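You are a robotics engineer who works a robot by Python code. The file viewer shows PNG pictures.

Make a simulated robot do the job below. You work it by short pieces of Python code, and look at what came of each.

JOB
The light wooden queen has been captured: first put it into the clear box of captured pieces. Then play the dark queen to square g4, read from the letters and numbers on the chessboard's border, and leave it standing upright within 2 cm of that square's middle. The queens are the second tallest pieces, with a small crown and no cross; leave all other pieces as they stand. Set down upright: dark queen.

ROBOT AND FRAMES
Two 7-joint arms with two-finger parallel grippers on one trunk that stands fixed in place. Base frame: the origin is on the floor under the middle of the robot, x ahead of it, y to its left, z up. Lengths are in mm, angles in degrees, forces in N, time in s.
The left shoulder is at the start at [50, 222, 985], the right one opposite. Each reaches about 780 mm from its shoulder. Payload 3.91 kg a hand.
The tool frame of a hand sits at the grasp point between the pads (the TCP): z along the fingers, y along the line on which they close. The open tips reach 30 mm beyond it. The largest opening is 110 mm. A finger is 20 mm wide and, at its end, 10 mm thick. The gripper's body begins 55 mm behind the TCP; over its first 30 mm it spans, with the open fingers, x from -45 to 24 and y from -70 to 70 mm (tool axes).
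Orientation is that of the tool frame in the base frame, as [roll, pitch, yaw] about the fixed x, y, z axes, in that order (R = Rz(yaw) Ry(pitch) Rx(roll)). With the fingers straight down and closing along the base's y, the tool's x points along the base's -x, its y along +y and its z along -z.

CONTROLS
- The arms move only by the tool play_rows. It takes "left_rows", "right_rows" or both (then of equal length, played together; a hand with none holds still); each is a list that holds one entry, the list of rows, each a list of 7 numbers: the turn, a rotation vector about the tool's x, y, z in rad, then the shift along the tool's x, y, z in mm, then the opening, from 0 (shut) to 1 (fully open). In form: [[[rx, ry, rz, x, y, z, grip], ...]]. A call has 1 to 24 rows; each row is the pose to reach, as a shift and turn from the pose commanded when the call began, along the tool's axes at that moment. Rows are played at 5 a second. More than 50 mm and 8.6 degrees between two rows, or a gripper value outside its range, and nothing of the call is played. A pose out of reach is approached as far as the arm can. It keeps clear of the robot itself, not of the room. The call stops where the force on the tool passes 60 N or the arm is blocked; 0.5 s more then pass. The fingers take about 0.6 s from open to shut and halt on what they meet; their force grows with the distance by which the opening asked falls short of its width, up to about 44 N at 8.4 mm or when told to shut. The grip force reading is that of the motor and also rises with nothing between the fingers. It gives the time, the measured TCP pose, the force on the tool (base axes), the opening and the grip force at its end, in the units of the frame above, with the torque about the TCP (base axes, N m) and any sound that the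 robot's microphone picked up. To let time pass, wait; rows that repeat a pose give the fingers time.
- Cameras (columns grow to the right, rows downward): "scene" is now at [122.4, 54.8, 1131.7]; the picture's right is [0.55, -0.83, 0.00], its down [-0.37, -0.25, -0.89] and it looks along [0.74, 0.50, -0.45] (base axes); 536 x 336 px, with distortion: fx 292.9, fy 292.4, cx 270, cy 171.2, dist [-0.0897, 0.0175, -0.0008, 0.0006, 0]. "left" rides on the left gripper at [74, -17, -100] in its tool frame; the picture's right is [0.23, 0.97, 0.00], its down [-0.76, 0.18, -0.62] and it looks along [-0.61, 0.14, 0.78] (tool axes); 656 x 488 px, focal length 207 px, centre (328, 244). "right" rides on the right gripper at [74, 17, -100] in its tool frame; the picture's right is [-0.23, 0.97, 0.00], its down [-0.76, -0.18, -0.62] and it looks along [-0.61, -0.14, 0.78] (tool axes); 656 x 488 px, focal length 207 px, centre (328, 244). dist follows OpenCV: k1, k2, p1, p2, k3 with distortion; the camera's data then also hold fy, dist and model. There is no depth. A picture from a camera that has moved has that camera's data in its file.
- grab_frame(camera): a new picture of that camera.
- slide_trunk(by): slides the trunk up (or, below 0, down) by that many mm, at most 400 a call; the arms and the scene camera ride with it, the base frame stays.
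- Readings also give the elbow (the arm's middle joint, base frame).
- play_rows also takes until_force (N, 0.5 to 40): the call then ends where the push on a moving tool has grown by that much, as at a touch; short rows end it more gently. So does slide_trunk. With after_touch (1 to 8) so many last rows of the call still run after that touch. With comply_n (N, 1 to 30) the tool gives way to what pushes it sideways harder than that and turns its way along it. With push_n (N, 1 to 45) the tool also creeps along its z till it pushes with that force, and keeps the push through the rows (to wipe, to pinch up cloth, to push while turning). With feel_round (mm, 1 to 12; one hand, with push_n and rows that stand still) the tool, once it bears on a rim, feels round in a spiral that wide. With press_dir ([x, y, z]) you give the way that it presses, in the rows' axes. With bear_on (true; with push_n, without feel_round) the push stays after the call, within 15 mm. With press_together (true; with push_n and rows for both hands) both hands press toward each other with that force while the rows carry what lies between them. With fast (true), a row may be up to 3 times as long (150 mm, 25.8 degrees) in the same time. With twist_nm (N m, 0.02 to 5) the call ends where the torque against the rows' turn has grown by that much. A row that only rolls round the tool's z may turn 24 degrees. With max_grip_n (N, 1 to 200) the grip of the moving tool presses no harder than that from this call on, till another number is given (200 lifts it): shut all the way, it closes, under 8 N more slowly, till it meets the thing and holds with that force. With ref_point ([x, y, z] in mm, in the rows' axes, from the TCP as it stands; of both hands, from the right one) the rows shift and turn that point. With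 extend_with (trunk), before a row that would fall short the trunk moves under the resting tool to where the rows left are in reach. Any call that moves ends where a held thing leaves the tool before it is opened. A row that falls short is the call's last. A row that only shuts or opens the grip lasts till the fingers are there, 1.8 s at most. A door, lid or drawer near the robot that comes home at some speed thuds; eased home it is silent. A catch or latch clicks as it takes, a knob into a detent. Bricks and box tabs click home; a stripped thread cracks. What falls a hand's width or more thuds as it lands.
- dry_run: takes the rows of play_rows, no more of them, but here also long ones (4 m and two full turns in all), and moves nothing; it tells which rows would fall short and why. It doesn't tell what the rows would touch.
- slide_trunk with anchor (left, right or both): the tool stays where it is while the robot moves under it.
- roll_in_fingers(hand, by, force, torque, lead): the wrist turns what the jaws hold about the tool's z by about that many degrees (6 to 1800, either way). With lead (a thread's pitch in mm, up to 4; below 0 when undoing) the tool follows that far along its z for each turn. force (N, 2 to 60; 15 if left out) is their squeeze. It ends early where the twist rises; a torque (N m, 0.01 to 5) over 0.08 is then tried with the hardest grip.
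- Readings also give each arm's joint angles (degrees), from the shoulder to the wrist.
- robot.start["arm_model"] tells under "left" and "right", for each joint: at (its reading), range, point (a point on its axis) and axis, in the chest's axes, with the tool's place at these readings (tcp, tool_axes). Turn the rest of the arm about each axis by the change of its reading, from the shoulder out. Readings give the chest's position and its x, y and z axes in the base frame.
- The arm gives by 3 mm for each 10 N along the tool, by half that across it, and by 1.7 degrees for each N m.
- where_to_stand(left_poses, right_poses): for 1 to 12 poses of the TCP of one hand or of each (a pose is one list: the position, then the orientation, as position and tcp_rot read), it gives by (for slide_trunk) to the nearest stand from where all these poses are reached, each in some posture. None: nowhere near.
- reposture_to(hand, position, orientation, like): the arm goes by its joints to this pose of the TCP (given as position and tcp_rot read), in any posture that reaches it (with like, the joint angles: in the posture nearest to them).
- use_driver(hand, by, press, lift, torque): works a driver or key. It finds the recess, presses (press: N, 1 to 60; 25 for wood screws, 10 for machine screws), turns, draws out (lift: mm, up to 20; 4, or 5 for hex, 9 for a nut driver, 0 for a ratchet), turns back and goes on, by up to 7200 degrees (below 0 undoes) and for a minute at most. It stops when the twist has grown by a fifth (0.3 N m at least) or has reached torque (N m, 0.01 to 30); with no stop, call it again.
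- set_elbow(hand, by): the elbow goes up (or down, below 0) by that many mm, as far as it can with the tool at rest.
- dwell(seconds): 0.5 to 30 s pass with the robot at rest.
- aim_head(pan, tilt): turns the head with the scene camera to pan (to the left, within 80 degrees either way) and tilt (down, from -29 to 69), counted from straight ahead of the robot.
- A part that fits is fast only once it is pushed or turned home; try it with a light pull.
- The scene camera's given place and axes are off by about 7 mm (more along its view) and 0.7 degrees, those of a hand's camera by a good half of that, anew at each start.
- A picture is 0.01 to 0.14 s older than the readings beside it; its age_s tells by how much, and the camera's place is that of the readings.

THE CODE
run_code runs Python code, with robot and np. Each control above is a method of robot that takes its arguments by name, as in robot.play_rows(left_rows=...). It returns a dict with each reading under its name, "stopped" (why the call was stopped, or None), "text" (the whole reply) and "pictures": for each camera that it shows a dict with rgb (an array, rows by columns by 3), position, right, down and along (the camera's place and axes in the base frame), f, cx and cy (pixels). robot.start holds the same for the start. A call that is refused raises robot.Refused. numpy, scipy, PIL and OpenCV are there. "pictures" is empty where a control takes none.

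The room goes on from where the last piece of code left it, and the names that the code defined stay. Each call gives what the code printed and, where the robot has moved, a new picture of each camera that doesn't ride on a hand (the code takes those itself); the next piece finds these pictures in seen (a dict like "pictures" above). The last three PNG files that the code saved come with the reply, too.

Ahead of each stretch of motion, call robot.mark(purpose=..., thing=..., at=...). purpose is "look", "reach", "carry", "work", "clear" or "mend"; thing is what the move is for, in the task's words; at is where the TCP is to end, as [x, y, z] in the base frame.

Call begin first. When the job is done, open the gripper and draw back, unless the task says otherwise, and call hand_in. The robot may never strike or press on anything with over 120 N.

Request:
begin()

```text
The code runs in /workdir/runs/start0.
t: 0.0
left_position: [297.1, 340.9, 1137.5]
left_tcp_rot: [179.9, 0.0, -179.8]
left_force: [0.6, -0.6, 1.1]
left_ft_torque: [0.0, -0.02, 0.01]
left_grip_width: 110.0
left_gripper_force: 0.1
left_joint angles: [4.1, 134.8, 28.2, 91.1, 140.3, -112.6, 22.2]
left_elbow: [51.5, 426.2, 1203.4]
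right_position: [339.3, 27.8, 1161.2]
right_tcp_rot: [179.9, 0.0, -179.9]
right_force: [-1.6, 0.2, -0.2]
right_ft_torque: [0.0, 0.03, -0.01]
right_grip_width: 110.0
right_gripper_force: 0.2
right_joint angles: [140.8, 0.6, -88.4, 58.5, -44.3, 115.2, -110.6]
right_elbow: [240.8, -204.6, 1217.8]
trunk travel left (down, up): [-227.0, 256.0]
chest position: [0.8, -0.1, 984.5]
chest axes: [[1.0, 0.0004, 0.0], [-0.0004, 1.0, 0.0], [0.0, 0.0, 1.0]]
head pan, tilt: [33.6, 26.6]
at 0 s; pictures: scene
```

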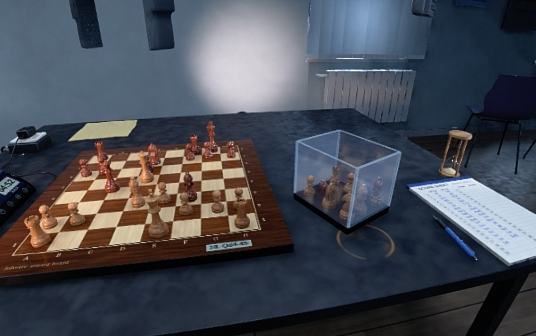

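```python
from PIL import Image
import cv2, json
print(robot.start.keys())
print(robot.start['arm_model'])
def save(p,name,scale=1,box=None):
    im=Image.fromarray(p['rgb'])
    if box: im=im.crop(box)
    im=im.resize((int(im.width*scale),int(im.height*scale)),Image.LANCZOS)
    im.save(name)
P={}
for c in ['scene','left','right']:
    r=robot.grab_frame(camera=c)
    p=r['pictures'][c]; P[c+'0']=p
    print(c,{k:v for k,v in p.items() if k!='rgb'})
    save(p,c+'0.png',3 if c=='scene' else 2)
```

```text
dict_keys(['stopped', 'text', 't', 'left_position', 'left_tcp_rot', 'left_force', 'left_ft_torque', 'left_grip_width', 'left_gripper_force', 'left_joint angles', 'left_elbow', 'right_position', 'right_tcp_rot', 'right_force', 'right_ft_torque', 'right_grip_width', 'right_gripper_force', 'right_joint angles', 'right_elbow', 'trunk travel left (down, up)', 'chest position', 'chest axes', 'head pan, tilt', 'pictures', 'arm_model'])
{'left': {'at': [4.15, 134.79, 28.22, 91.11, 140.29, -112.58, 22.15], 'range': [[-66.0, 170.0], [-23.0, 147.0], [-147.0, 147.0], [2.0, 144.0], [-164.0, 164.0], [-115.0, 115.0], [-172.0, 172.0]], 'point': [[50.0, 157.8, 0.0], [50.0, 222.2, 0.0], [45.5, 285.6, 62.7], [51.9, 426.8, 217.1], [130.1, 408.9, 266.7], [297.6, 340.9, 342.1], [297.6, 340.9, 287.1]], 'axis': [[0.0, -1.0, 0.0], [0.9974, 0.0, 0.0723], [0.0509, -0.7097, -0.7027], [0.5168, 0.6208, -0.5895], [-0.8554, 0.3468, -0.3847], [-0.3757, -0.9268, -0.0002], [-0.0007, 0.0, 1.0]], 'slides': [False, False, False, False, False, False, False], 'tcp': [297.7, 340.9, 152.1], 'tool_axes': [[-1.0, -0.0015, -0.0007], [-0.0015, 1.0, 0.0], [0.0007, 0.0, -1.0]]}, 'right': {'at': [140.82, 0.56, -88.41, 58.51, -44.28, 115.16, -110.55], 'range': [[-66.0, 170.0], [-23.0, 147.0], [-147.0, 147.0], [2.0,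 144.0], [-164.0, 164.0], [-115.0, 115.0], [-172.0, 172.0]], 'point': [[50.0, -157.8, 0.0], [50.0, -222.2, 0.0], [106.4, -223.1, 69.2], [237.7, -205.2, 231.2], [277.9, -137.7, 283.4], [339.9, 28.2, 366.9], [340.0, 28.3, 311.9]], 'axis': [[0.0, -1.0, 0.0], [0.7751, 0.0, -0.6318], [0.6318, -0.0098, 0.7751], [-0.775, -0.0277, 0.6314], [0.317, 0.8472, 0.4263], [-0.9365, 0.3506, -0.0002], [0.0006, 0.001, -1.0]], 'slides': [False, False, False, False, False, False, False], 'tcp': [340.1, 28.4, 176.9], 'tool_axes': [[-1.0, -0.0005, -0.0006], [-0.0005, 1.0, 0.001], [0.0006, 0.001, -1.0]]}}
scene {'position': array([ 122.4,   54.8, 1131.7]), 'right': array([ 0.5542, -0.8324,  0.    ]), 'down': array([-0.3723, -0.2479, -0.8944]), 'along': array([ 0.7444,  0.4957, -0.4473]), 'f': 292.9, 'cx': 270.0, 'cy': 171.2, 'fy': 292.4, 'dist': array([-0.0897,  0.0175, -0.0008,  0.0006,  0.    ]), 'model': 'radial', 'age_s': 0.044}
left {'position': array([ 223.4,  323. , 1237.9]), 'right': array([-2.297e-01,  9.733e-01, -8.000e-04]), 'down': array([0.7609, 0.1801, 0.6234]), 'along': array([ 0.6068,  0.1426, -0.782 ]), 'f': 206.6, 'cx': 328.0, 'cy': 244.0, 'age_s': 0.048}
right {'position': array([ 266.3,   47.2, 1261.7]), 'right': array([0.2271, 0.9739, 0.0019]), 'down': array([ 0.7612, -0.1787,  0.6234]), 'along': array([ 0.6075, -0.1401, -0.7818]), 'f': 206.6, 'cx': 328.0, 'cy': 244.0, 'age_s': 0.052}
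at 0 s; pictures: scene0.png, left0.png, right0.png
```

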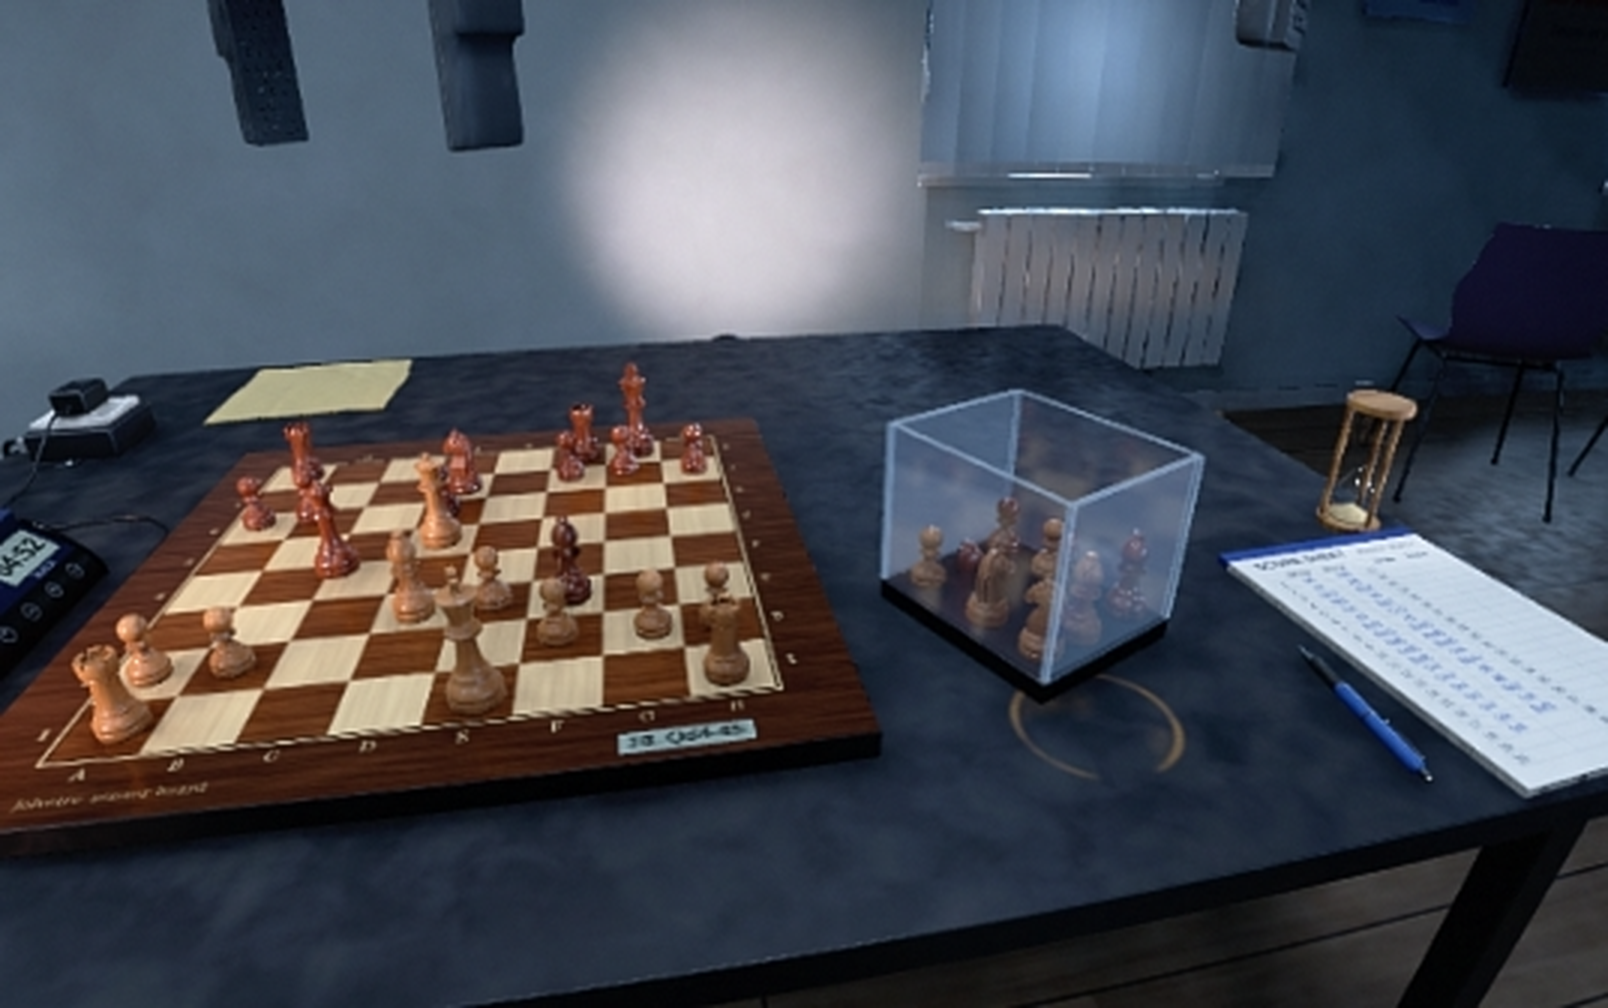

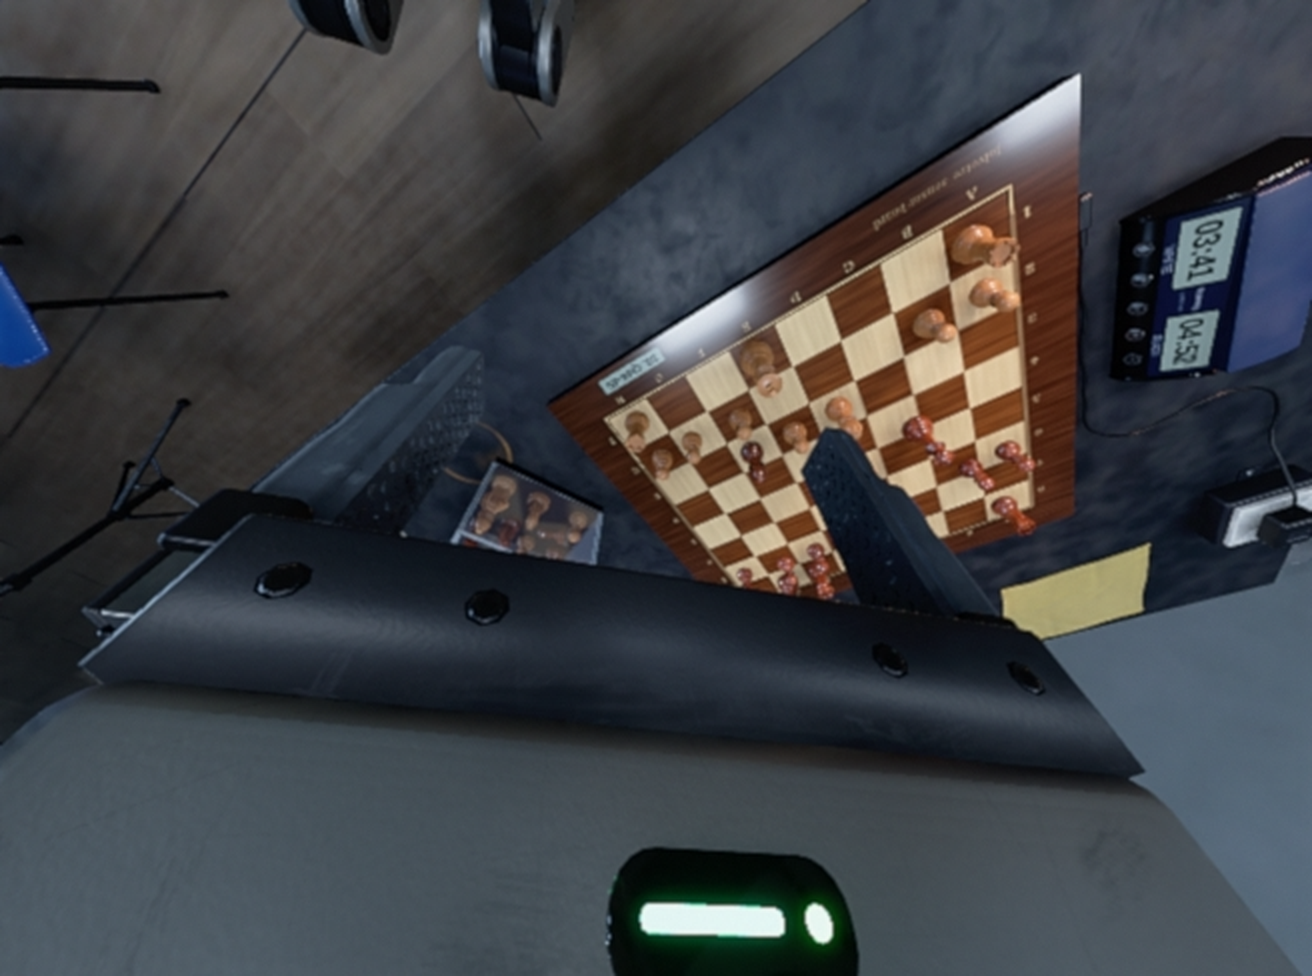

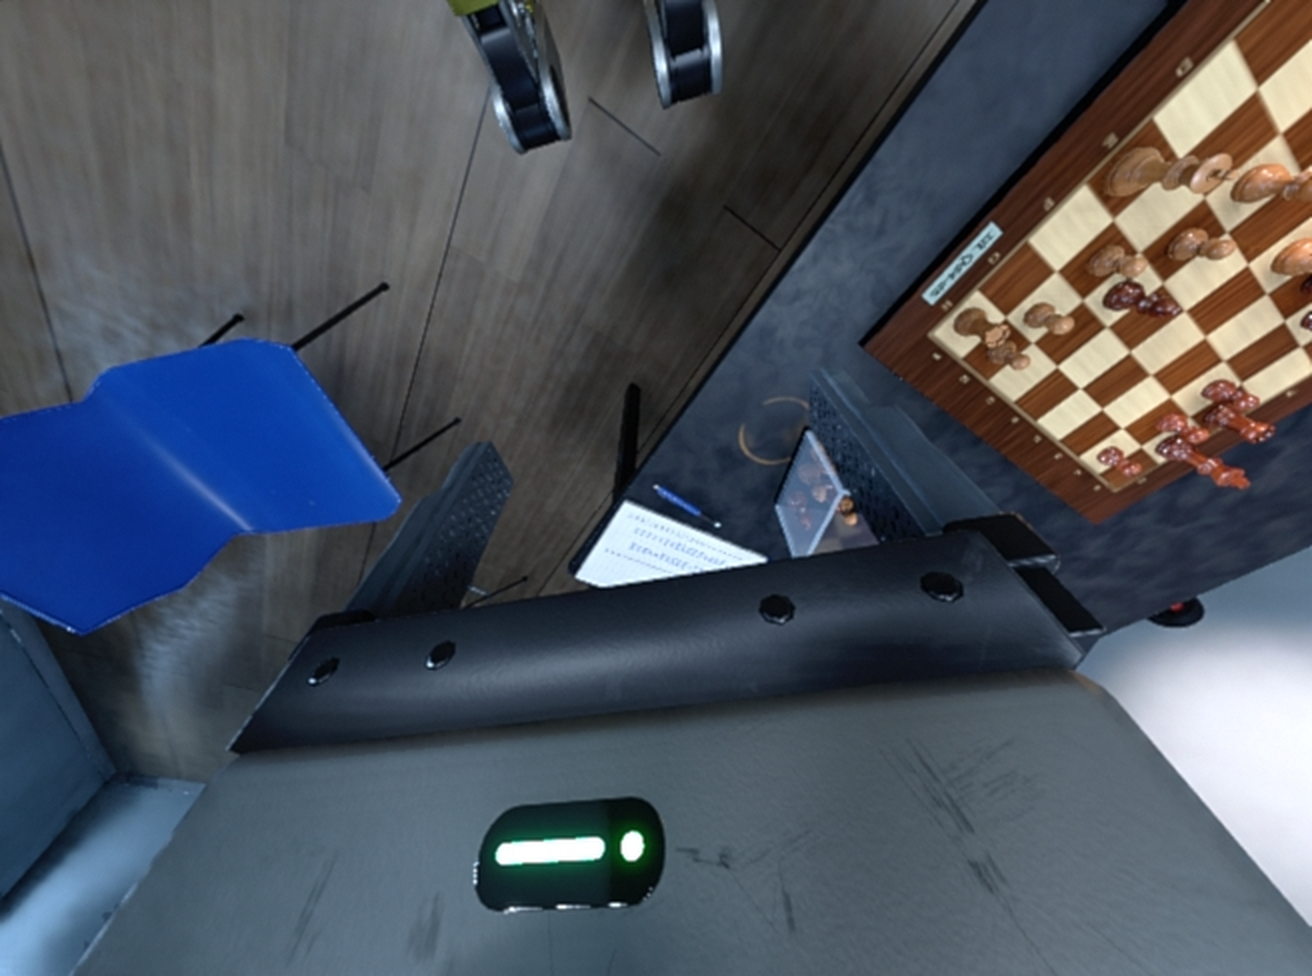

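```python
def avg(c,n=8):
    ps=[robot.grab_frame(camera=c)['pictures'][c] for i in range(n)]
    p=dict(ps[-1]); p['rgb']=np.mean([q['rgb'].astype(float) for q in ps],0).round().astype(np.uint8)
    return p
for c in ['scene','left','right']:
    P[c+'0']=avg(c)
save(P['scene0'],'a.png',6,(0,105,300,290))
save(P['left0'],'b.png',5,(260,25,555,315))
save(P['right0'],'c.png',5,(380,0,656,290))
```

```text
at 0 s; pictures: a.png, b.png, c.png
```

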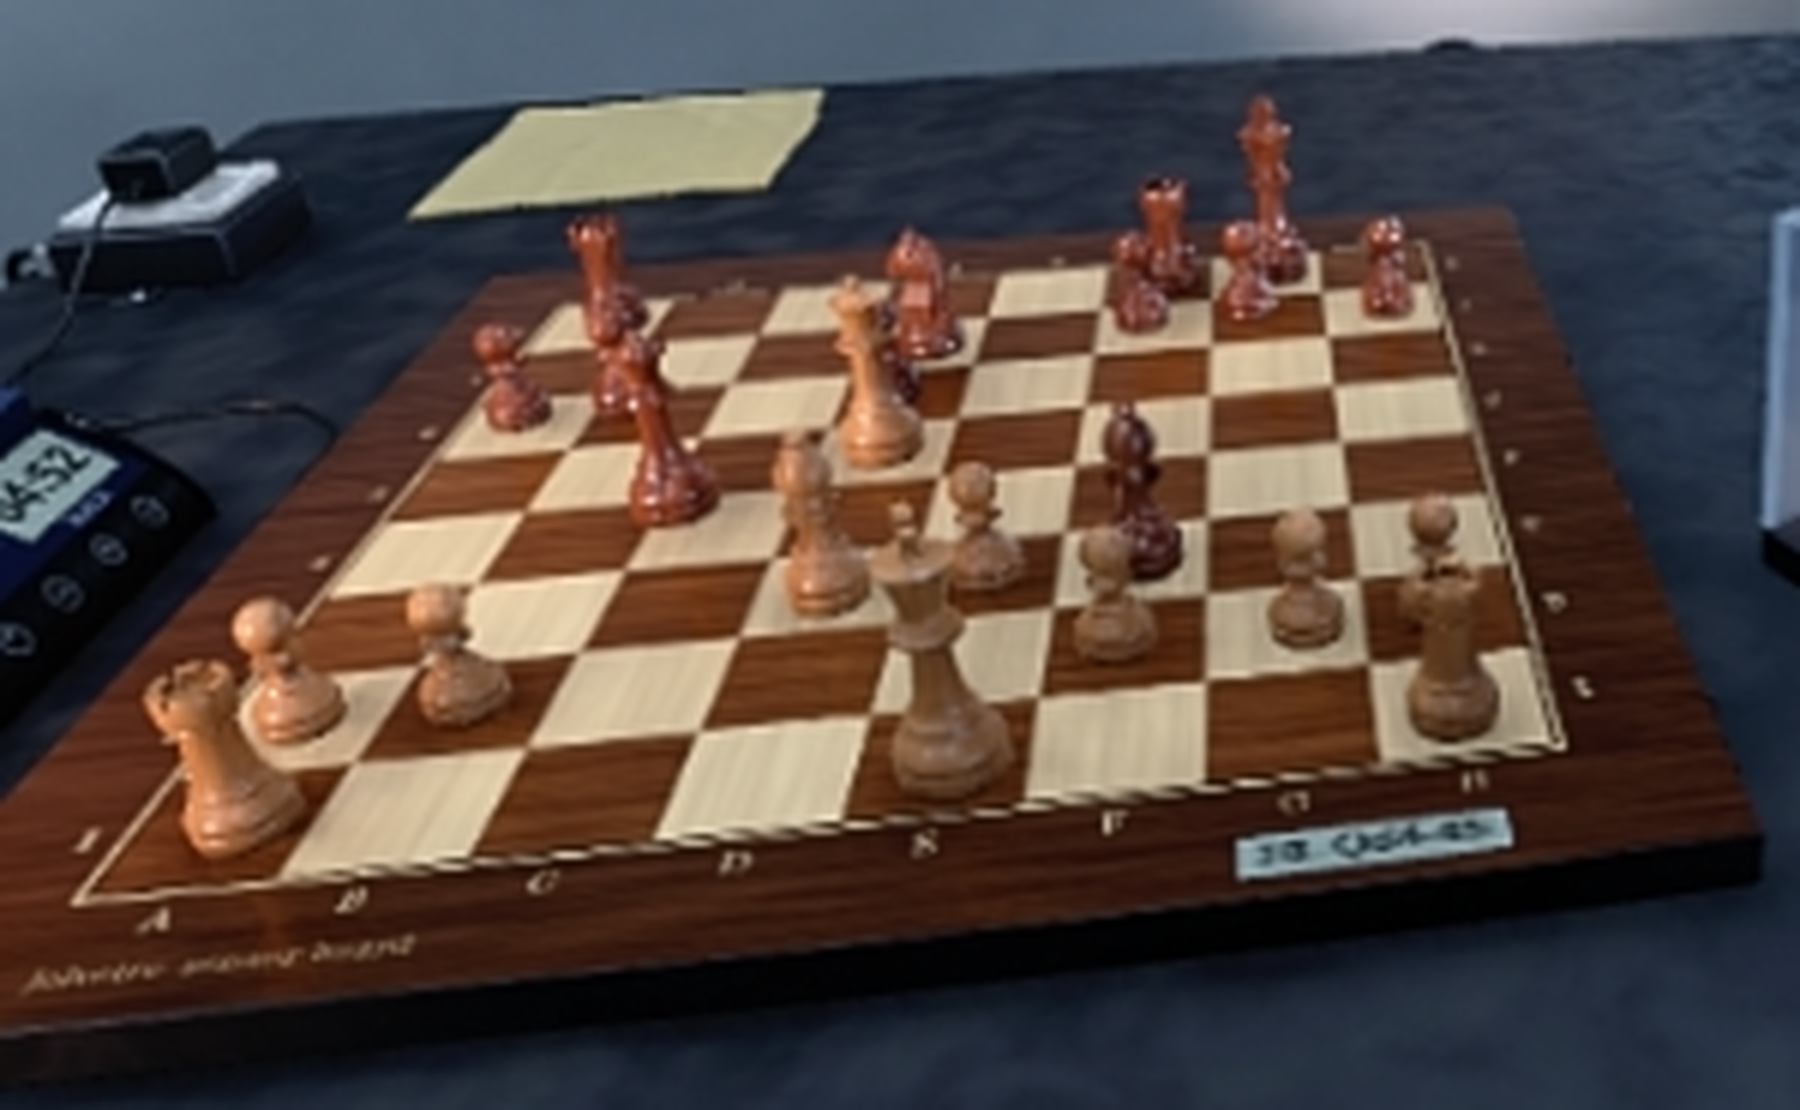

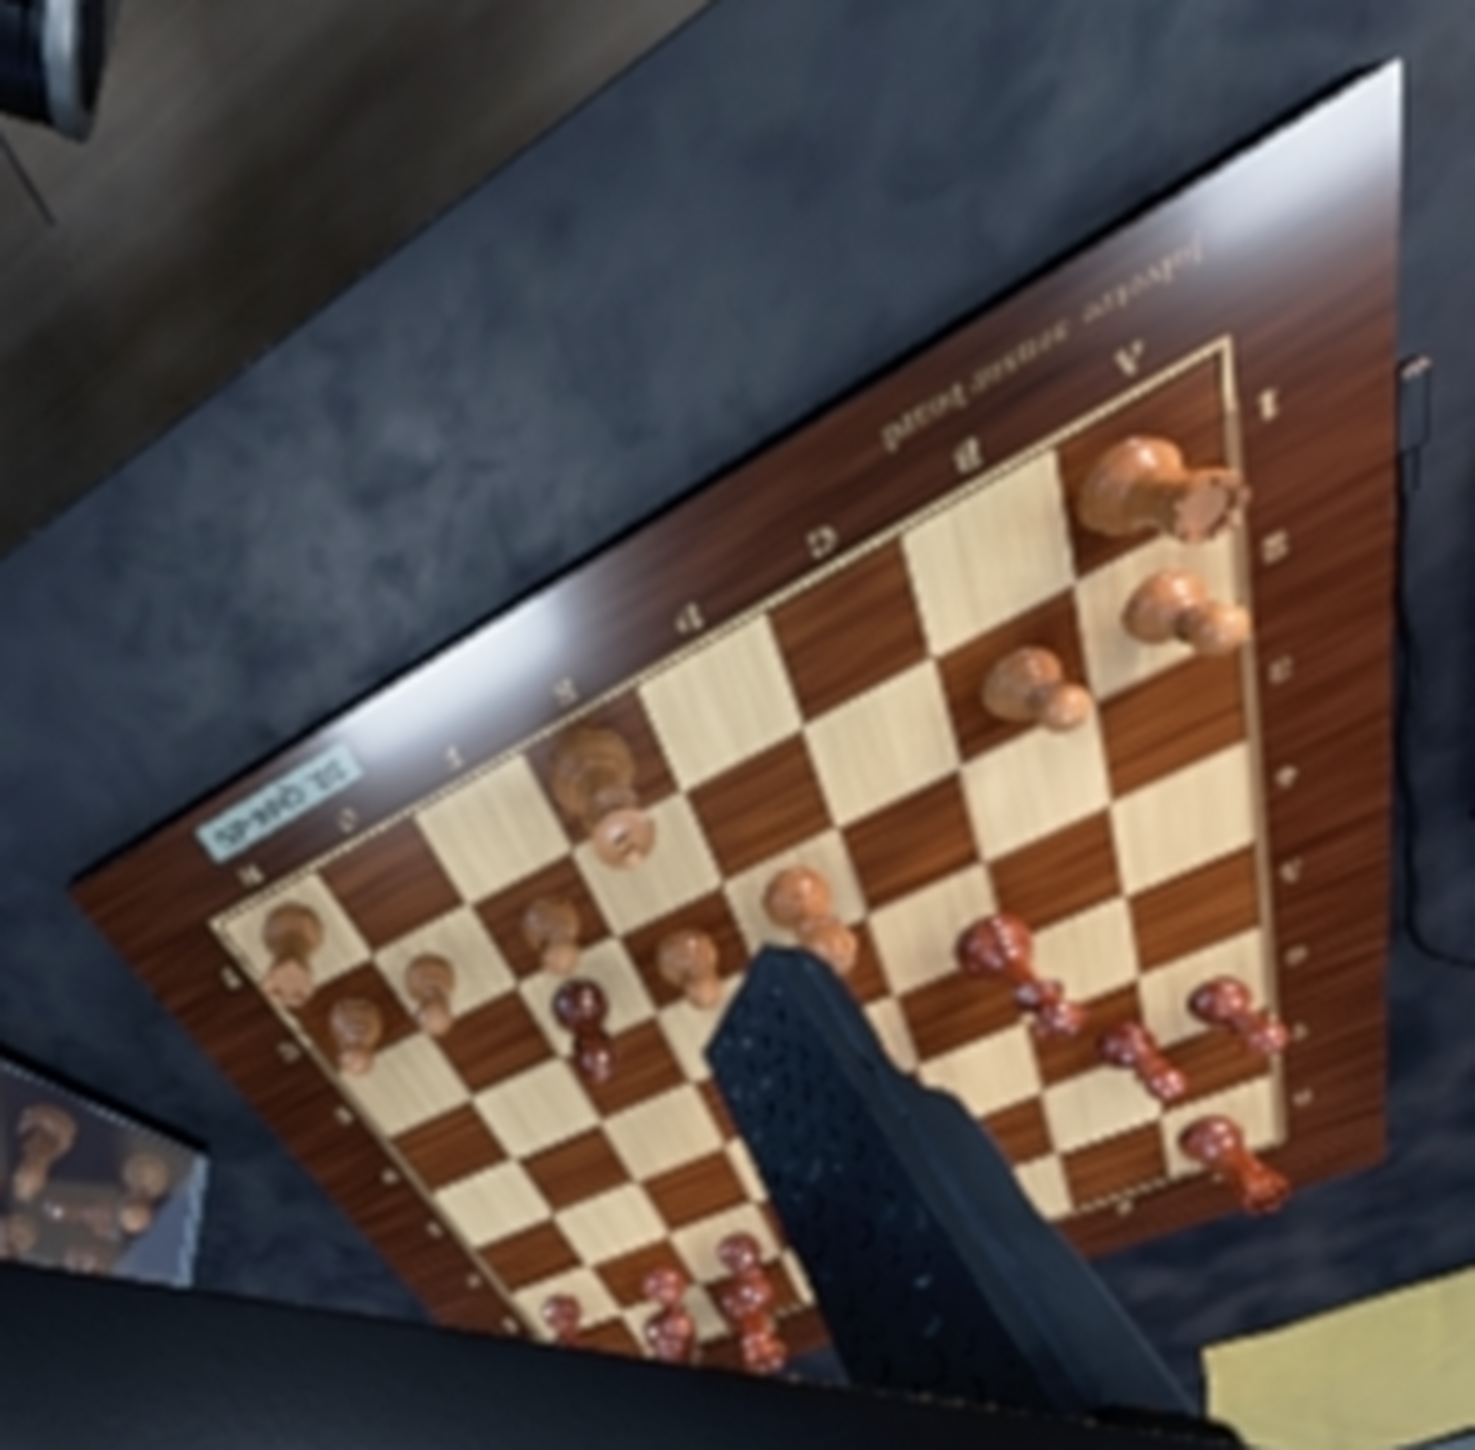

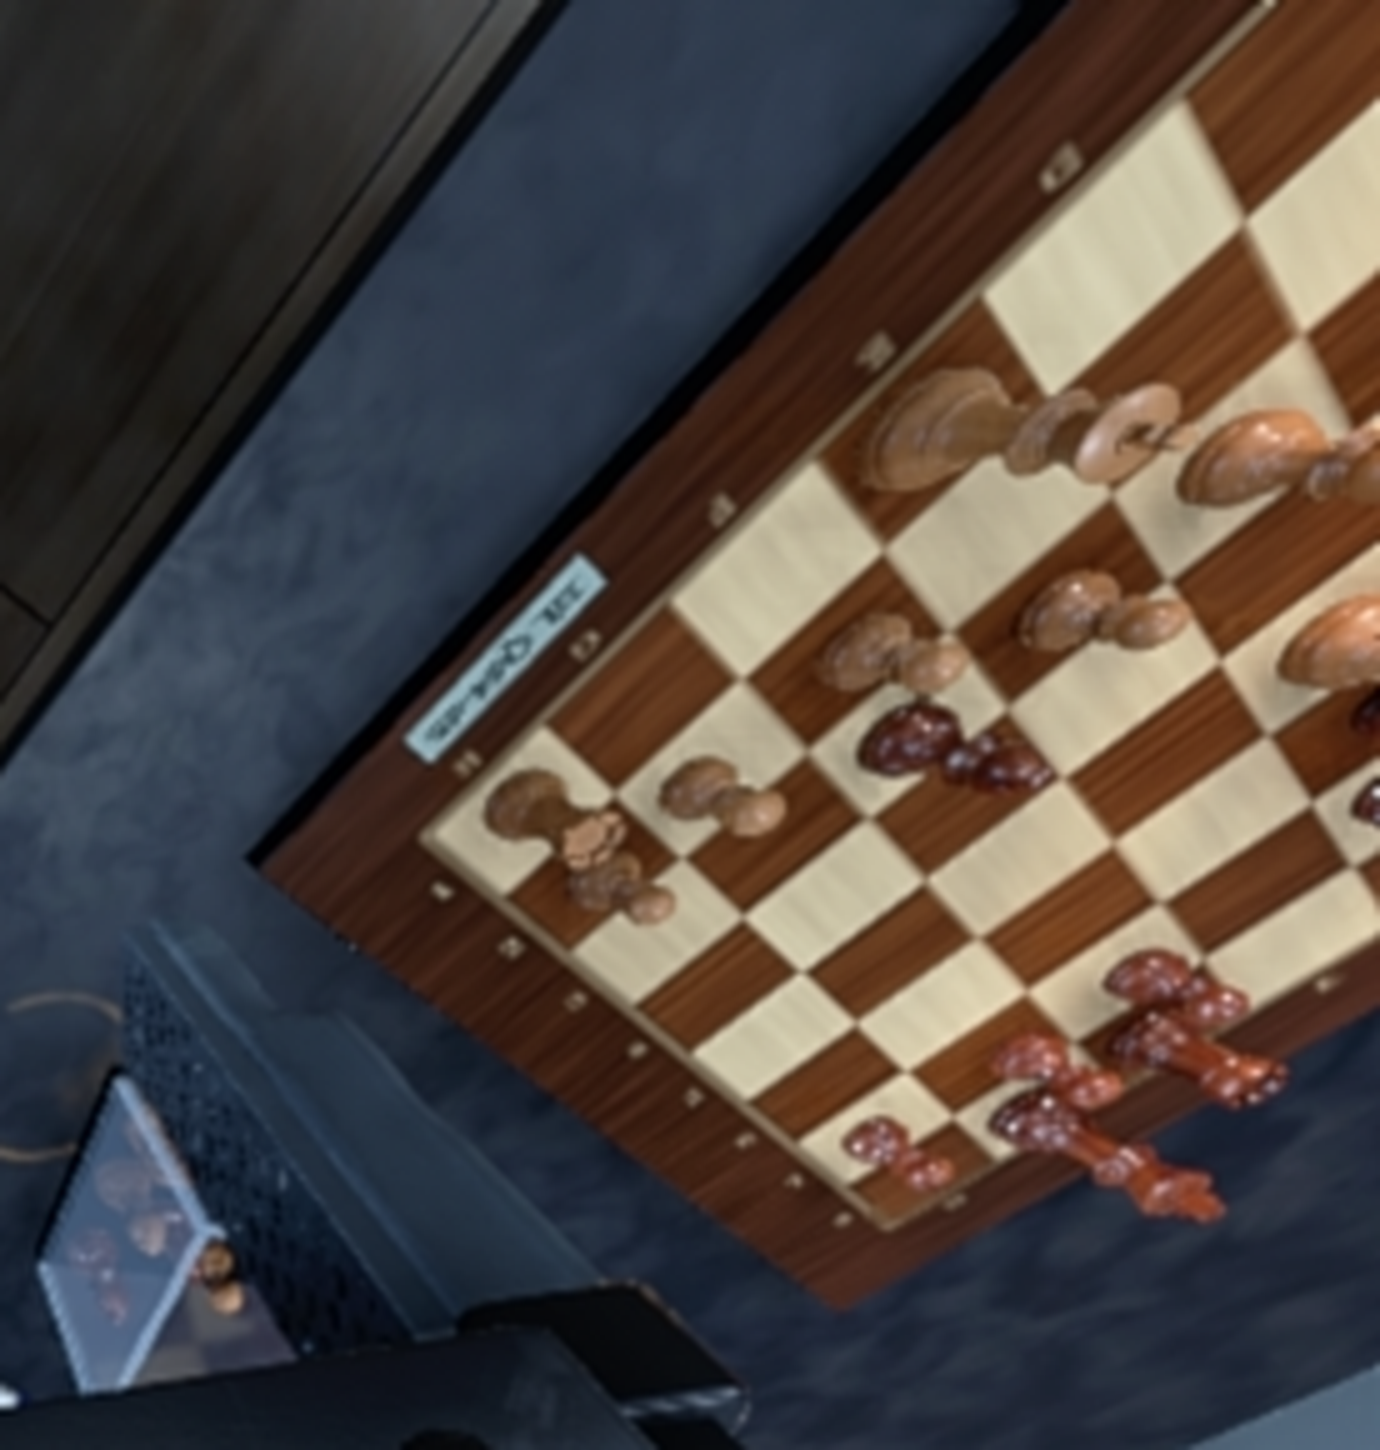

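```python
from scipy.spatial.transform import Rotation as Rot
from scipy.optimize import least_squares
def Kd(p):
    K=np.array([[p['f'],0,p['cx']],[0,p.get('fy',p['f']),p['cy']],[0,0,1.]])
    return K,np.array(p.get('dist',np.zeros(5)),float)
def Rc(p):
    M=np.array([p['right'],p['down'],p['along']]).T
    u,s,vt=np.linalg.svd(M); return u@vt
def proj(p,X,d=None):
    X=np.atleast_2d(X).astype(float);R=Rc(p);c=np.array(p['position'],float)
    if d is not None:
        c=c+R@d[:3]; R=R@Rot.from_rotvec(d[3:]).as_matrix()
    K,D=Kd(p); Y=(X-c)@R
    return cv2.projectPoints(Y,np.zeros(3),np.zeros(3),K,D)[0].reshape(-1,2)
def ray(p,uv,d=None):
    R=Rc(p);c=np.array(p['position'],float)
    if d is not None:
        c=c+R@d[:3]; R=R@Rot.from_rotvec(d[3:]).as_matrix()
    K,D=Kd(p); n=cv2.undistortPoints(np.array(uv,float).reshape(-1,1,2),K,D).reshape(2)
    v=R@np.r_[n,1]; return c,v/np.linalg.norm(v)
def onz(p,uv,z,d=None):
    c,v=ray(p,uv,d); return c+v*(z-c[2])/v[2]
def unz(uv,s,off): return (np.array(uv,float))/s+np.array(off)-0.5
man={'scene0':({(1,1):(358,763),(2,1):(529,747),(3,1):(697,732),(4,1):(870,714),(5,1):(1040,697),(6,1):(1206,681),(7,1):(1369,664),(2,2):(579,653),(3,2):(740,637),(5,2):(1055,606),(6,2):(1207,593),(7,2):(1358,578),(2,3):(625,570),(6,3):(1208,519),(7,3):(1349,506),(6,4):(1209,452),(7,4):(1342,440),(6,5):(1210,395),(7,5):(1335,385),(1,4):(523,512),(5,5):(1085,406),(4,5):(957,418),(4,6):(972,365),(5,6):(1092,354),(7,6):(1328,334),(2,6):(729,385)},6,(0,105)),
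'left0':({(1,1):(1075,581),(2,1):(934,657),(3,1):(803,727),(4,1):(686,792),(5,1):(574,850),(6,1):(471,905),(7,1):(374,955),(2,2):(961,768),(3,2):(838,828),(4,2):(725,885),(5,2):(619,937),(6,2):(519,985),(1,3):(1111,806),(2,3):(984,863),(1,4):(1125,897),(7,3):(475,1098),(7,4):(518,1159),(6,4):(601,1122),(6,5):(637,1181),(7,5):(555,1215),(1,5):(1138,976)},5,(260,25)),
'right0':({(3,1):(1245,220),(5,1):(886,549),(6,1):(745,680),(3,2):(1302,333),(4,2):(1113,492),(6,2):(808,750),(7,2):(684,857),(6,3):(871,820),(7,3):(746,917),(7,4):(803,972),(6,4):(927,881),(4,4):(1222,661),(4,3):(1169,580),(5,5):(1115,843),(6,5):(980,937),(7,5):(857,1023),(4,5):(1270,733),(4,6):(1314,802),(5,6):(1161,901)},5,(380,0))}
def refine(p,uv,w=3):
    g=cv2.cvtColor(p['rgb'],cv2.COLOR_RGB2GRAY)
    s=4
    G=cv2.resize(g,None,fx=s,fy=s,interpolation=cv2.INTER_CUBIC)
    pts=((np.array(uv,np.float32)+0.5)*s-0.5).reshape(-1,1,2).astype(np.float32)
    o=cv2.cornerSubPix(G,pts.copy(),(w*s,w*s),(-1,-1),(3,50,0.01))
    return (o.reshape(-1,2)+0.5)/s-0.5
OBS={}
for k,(m,s,off) in man.items():
    ij=np.array(list(m.keys()),float); uv=np.array([unz(v,s,off) for v in m.values()])
    r=refine(P[k],uv); print(k,np.abs(r-uv).max(0),(r-uv).mean(0))
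    ok=np.linalg.norm(r-uv,axis=1)<0.9
    OBS[k]=(ij[ok],r[ok],k[:-1])
def B(b,ij,h=0):
    ij=np.atleast_2d(ij).astype(float)
    x,y,z,th,s=b[:5]
    ex=np.array([np.cos(th),np.sin(th),0]);ey=np.array([-np.sin(th),np.cos(th),0])
    return np.array([x,y,z+h])+s*((ij[:,:1]-4)*ex+(ij[:,1:2]-4)*ey)
CI={'scene':5,'left':11,'right':17}
def fit(PO=0.0):
    def res(x):
        o=[]
        for k,(ij,uv,c) in OBS.items():
            o.append(((proj(P[k],B(x,ij),x[CI[c]:CI[c]+6])-uv-PO)/0.3).ravel())
        for c,i in CI.items():
            f=1 if c=='scene' else 0.55
            o.append(x[i:i+3]/(np.array([4,4,6])*f)); o.append(x[i+3:i+6]/np.radians(0.45*f))
        return np.concatenate(o)
    x0=np.r_[450,450,850,-0.9,55,np.zeros(18)]
    s=least_squares(res,x0,x_scale='jac',loss='soft_l1')
    cov=np.linalg.inv(s.jac.T@s.jac)
    return s.x,s.cost,np.sqrt(np.diag(cov))
np.set_printoptions(precision=3,suppress=True,linewidth=150)
for PO in (0,0.5):
    X,c,sd=fit(PO); print(PO,c,X[:5],np.degrees(X[3]),sd[:5]); 
    for cc,i in CI.items(): print(cc,X[i:i+3],np.degrees(X[i+3:i+6]))
```

```text
scene0 [0.64612834 0.46414693] [-0.01227374  0.09000514]
left0 [0.84438477 0.45108032] [-0.29536046  0.02106265]
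right0 [0.63995361 0.49216309] [-0.2712094   0.18973565]
0 12.389001101385098 [487.052 632.91  782.259  -0.782  54.762] -44.83316470781303 [4.392 5.652 6.052 0.003 0.628]
scene [-0.182 -0.046  3.426] [-0.028  0.087 -0.341]
left [-0.118  0.523  3.421] [-0.264  0.027 -0.027]
right [-0.698 -0.538 -5.923] [-0.023  0.048  0.009]
0.5 12.223782609473671 [487.78  634.725 781.568  -0.782  54.878] -44.820722842594456 [4.43  5.71  6.095 0.003 0.64 ]
scene [-0.84  -0.149  4.075] [ 0.074 -0.003 -0.336]
left [-0.156  0.768  3.542] [-0.154  0.008 -0.015]
right [-0.972 -0.694 -5.121] [0.078 0.075 0.011]
at 0 s; pictures: none, as the robot has not moved
```

```python
X,c,sd=fit(0)
D={cc:X[i:i+6] for cc,i in CI.items()}
P['scene0']=avg('scene',16)
def saveg(p,name,scale,box,g=0.7):
    q=dict(p); q['rgb']=(255*(p['rgb']/255.)**g).astype(np.uint8); save(q,name,scale,box)
saveg(P['scene0'],'a.png',10,(285,120,415,245))
saveg(P['scene0'],'b.png',12,(85,135,175,215))
saveg(P['left0'],'c.png',12,(215,220,315,295))
```

```text
at 0 s; pictures: a.png, b.png, c.png
```

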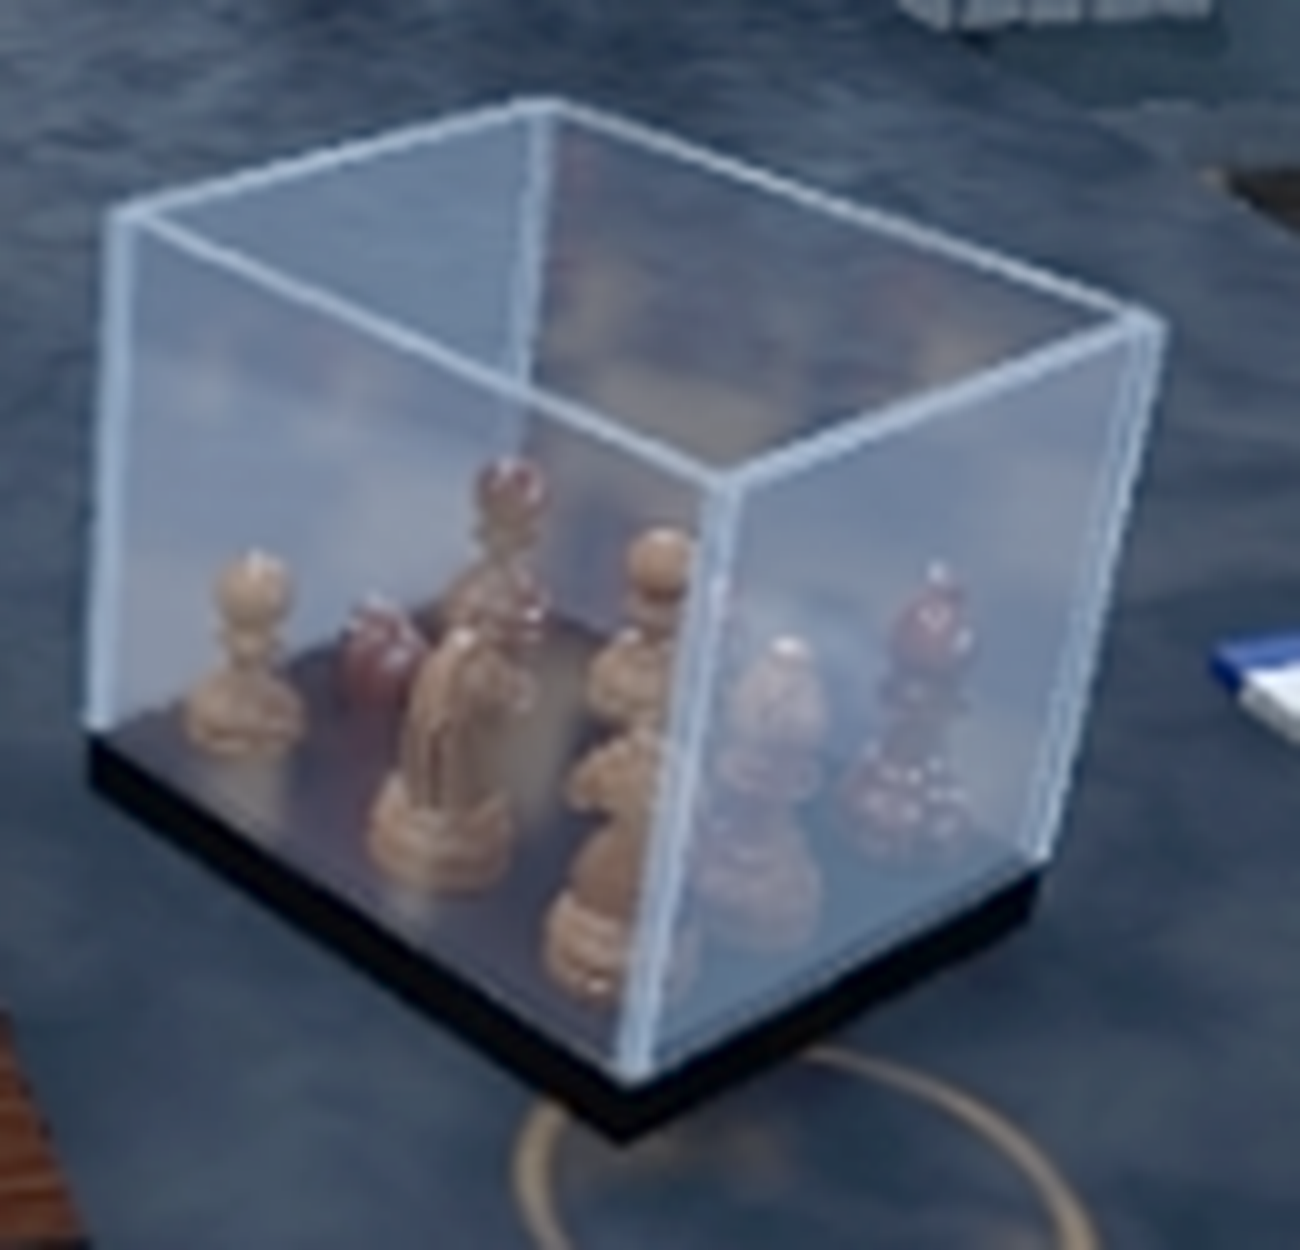

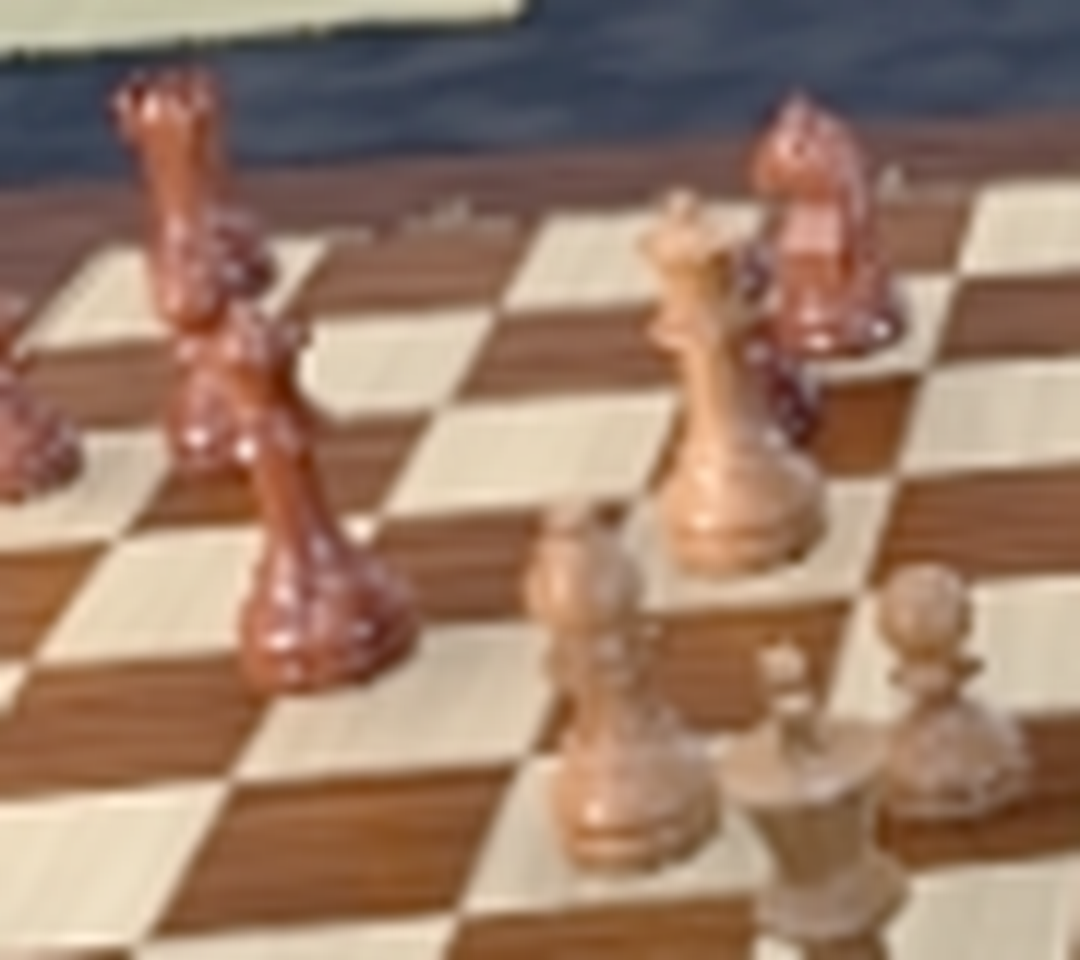

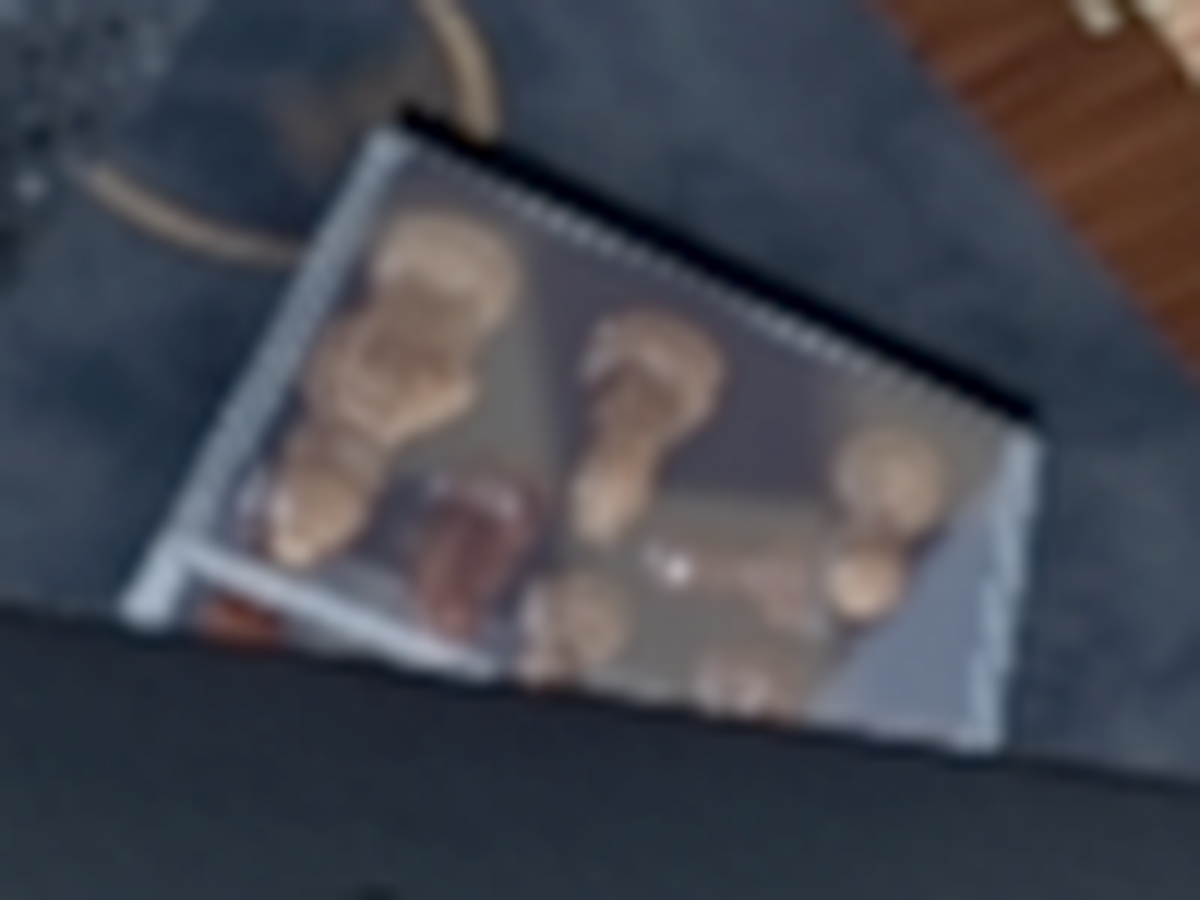

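```python
def boxpt(b,sx,sy,l):
    x,y,th,a,w,z0,z1,z2=b
    ex=np.array([np.cos(th),np.sin(th),0]);ey=np.array([-np.sin(th),np.cos(th),0])
    return np.array([x,y,[z0,z1,z2][l]])+sx*a/2*ex+sy*w/2*ey
bo=[('scene0',10,(285,120),[((-1,1,2),(107,208)),((1,1,2),(545,96)),((1,-1,2),(1168,320)),((-1,-1,2),(722,490)),((-1,1,0),(88,787)),((-1,-1,0),(622,1147)),((1,-1,0),(1035,925)),((-1,1,1),(86,730)),((-1,-1,1),(630,1090)),((1,-1,1),(1048,865))]),
('left0',12,(215,220),[((-1,-1,0),(402,100)),((-1,1,0),(1040,405)),((-1,-1,1),(385,125)),((-1,1,1),(1043,430)),((-1,-1,2),(165,530))]),
('right0',5,(380,0),[((-1,-1,2),(212,1228)),((-1,-1,1),(122,1076)),((1,-1,1),(38,1268))])]
def res(b):
    return np.concatenate([proj(P[k],boxpt(b,*c),D[k[:-1]])[0]-unz(uv,s,off) for k,s,off,l in bo for c,uv in l])
s=least_squares(res,[650,300,0,130,170,760,770,900],x_scale='jac');BX=s.x;print(BX,np.degrees(BX[2]),s.fun)
def toij(p):
    x,y,z,th,s=X[:5]
    ex=np.array([np.cos(th),np.sin(th),0]);ey=np.array([-np.sin(th),np.cos(th),0])
    d=p-X[:3]; return np.array([d@ex/s+4,d@ey/s+4,d[2]])
def height(p,uv,xy,d):
    c,v=ray(p,uv,d); t=(xy[:2]-c[:2])@v[:2]/(v[:2]@v[:2]); q=c+t*v; return q
S=P['scene0']
for n,base,top in [('LQ',(742,520),(680,188)),('DQ',(330,635),(240,303)),('B',(640,815),(565,500)),('p',(958,775),(925,563))]:
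    b=onz(S,unz(base,12,(85,135)),X[2]+4,D['scene']); t=height(S,unz(top,12,(85,135)),b,D['scene']); print(n,b,toij(b),t,toij(t))
for n,base,top in [('pawn',(243,720),(255,550)),('knight',(440,845),(460,630)),('dpawn',(495,612),(510,455)),('pawn2',(640,690),(662,528)),('knight2',(618,950),(650,730)),('bishop',(755,900),(790,635)),('dbishop',(903,820),(940,562)),('lying',(385,680),(380,600))]:
    b=onz(S,unz(base,10,(285,120)),BX[6]+4,D['scene']); t=height(S,unz(top,10,(285,120)),b,D['scene']); print(n,b,t)
for n,base in [('pawn',(890,475)),('knight',(655,370)),('knight2',(445,270)),('pawn2',(580,620)),('dknight',(480,520)),('dpawn',(750,690)),('lying1',(790,590)),('lying2',(675,565)),('bishop',(365,370))]:
    print(n,onz(P['left0'],unz(base,12,(215,220)),BX[6]+6,D['left']))
for c in [(-1,-1),(-1,1),(1,1),(1,-1)]: print(boxpt(BX,*c,2))
print('g4',B(X,[6.5,3.5]))
```

```text
[684.305 236.629  -0.366 138.319 167.795 762.2   776.705 907.864] -20.99432864096314 [ 0.198 -0.005  0.494 -0.07  -0.035 -0.176  0.033 -0.108 -0.648 -0.351 -0.48   0.222 -0.178 -0.619 -0.192  0.113 -0.315  0.066 -0.223 -0.047  0.31
 -0.587  0.104 -0.234  0.113  0.35  -0.638  0.885  0.228  0.698 -1.68  -0.387 -0.61  -0.156  0.212 -0.526]
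LQ [488.535 674.048 786.259] [3.49  4.552 4.   ] [489.406 673.534 861.956] [ 3.507  4.556 79.697]
DQ [409.762 701.086 786.259] [2.121 3.888 4.   ] [409.507 701.198 859.386] [ 2.117  3.886 77.127]
B [406.687 589.918 786.259] [3.513 2.409 4.   ] [406.502 590.016 851.158] [ 3.509  2.407 68.9  ]
p [449.532 552.873 786.259] [4.545 2.48  4.   ] [450.443 552.275 830.733] [ 4.564  2.484 48.474]
pawn [669.289 308.126 780.705] [669.187 308.345 825.667]
knight [645.207 247.544 780.705] [644.853 248.503 834.399]
dpawn [753.051 279.751 780.705] [752.763 280.558 824.445]
pawn2 [735.714 235.055 780.705] [735.604 235.43  824.374]
knight2 [628.734 200.262 780.705] [628.64  200.593 833.795]
bishop [662.836 182.278 780.705] [662.31  184.489 845.015]
dbishop [712.75  164.593 780.705] [712.218 167.415 845.338]
lying [705.572 288.332 780.705] [704.42  291.179 802.273]
pawn [664.072 306.017 782.705]
knight [642.673 247.097 782.705]
knight2 [622.894 197.808 782.705]
pawn2 [734.756 232.815 782.705]
dknight [703.59  206.805 782.705]
dpawn [751.732 278.365 782.705]
lying1 [710.78  285.417 782.705]
lying2 [708.426 255.821 782.705]
bishop [658.783 179.226 782.705]
[589.678 183.079 907.864]
[649.795 339.735 907.864]
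[778.931 290.179 907.864]
[718.814 133.523 907.864]
g4 [[564.835 516.968 782.259]]
at 0 s; pictures: none, as the robot has not moved
```

```python
AM=robot.start['arm_model']['left']
def fk(q,full=False):
    R=np.eye(3);t=np.zeros(3);pts=[]
    for i in range(7):
        a=np.array(AM['axis'][i]);a=a/np.linalg.norm(a);p=np.array(AM['point'][i])
        pts.append(R@p+t)
        Ri=Rot.from_rotvec(a*np.radians(q[i]-AM['at'][i])).as_matrix()
        t=t+R@(p-Ri@p);R=R@Ri
    o=(R@np.array(AM['tcp'])+t,R@np.array(AM['tool_axes']).T)
    return o+(np.array(pts),) if full else o
for e in [2,10,15,20,25,30,40,50,60]:
    q=list(AM['at']);q[3]=e;pts=fk(q,True)[2];print(e,np.linalg.norm(pts[5]-pts[1]))
R0=np.diag([-1.,1,-1])
def Rt(yaw,tilt): return Rot.from_euler('z',yaw,degrees=True).as_matrix()@Rot.from_euler('y',-tilt,degrees=True).as_matrix()@R0
def rpy(R): return Rot.from_matrix(R).as_euler('xyz',degrees=True)
def pose(p,R): return [float(v) for v in list(p)+list(rpy(R))]
print(Rt(0,20))
for t in [12,15,18,20,24]:
    ps=[]
    for g,y in [((489,674,850),45),((489,674,930),45),((678,238,845),-21),((678,238,1000),-21),((410,701,850),50),((565,517,850),40)]:
        R=Rt(y,t);ps.append(pose(np.array(g)-20*R[:,2],R))
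    print(t,robot.where_to_stand(left_poses=ps)['text'])
```

```text
2 586.3159448982922
10 586.9580278827484
15 585.9071941967445
20 583.7413524492721
25 580.4646287945048
30 576.0832658280951
40 564.0420999634804
50 547.709578437771
60 527.2101263129819
[[-0.94   0.     0.342]
 [ 0.     1.     0.   ]
 [-0.342  0.    -0.94 ]]
12 by: None
15 by: None
18 by: None
20 by: None
24 by: None
at 0 s; pictures: scene
```

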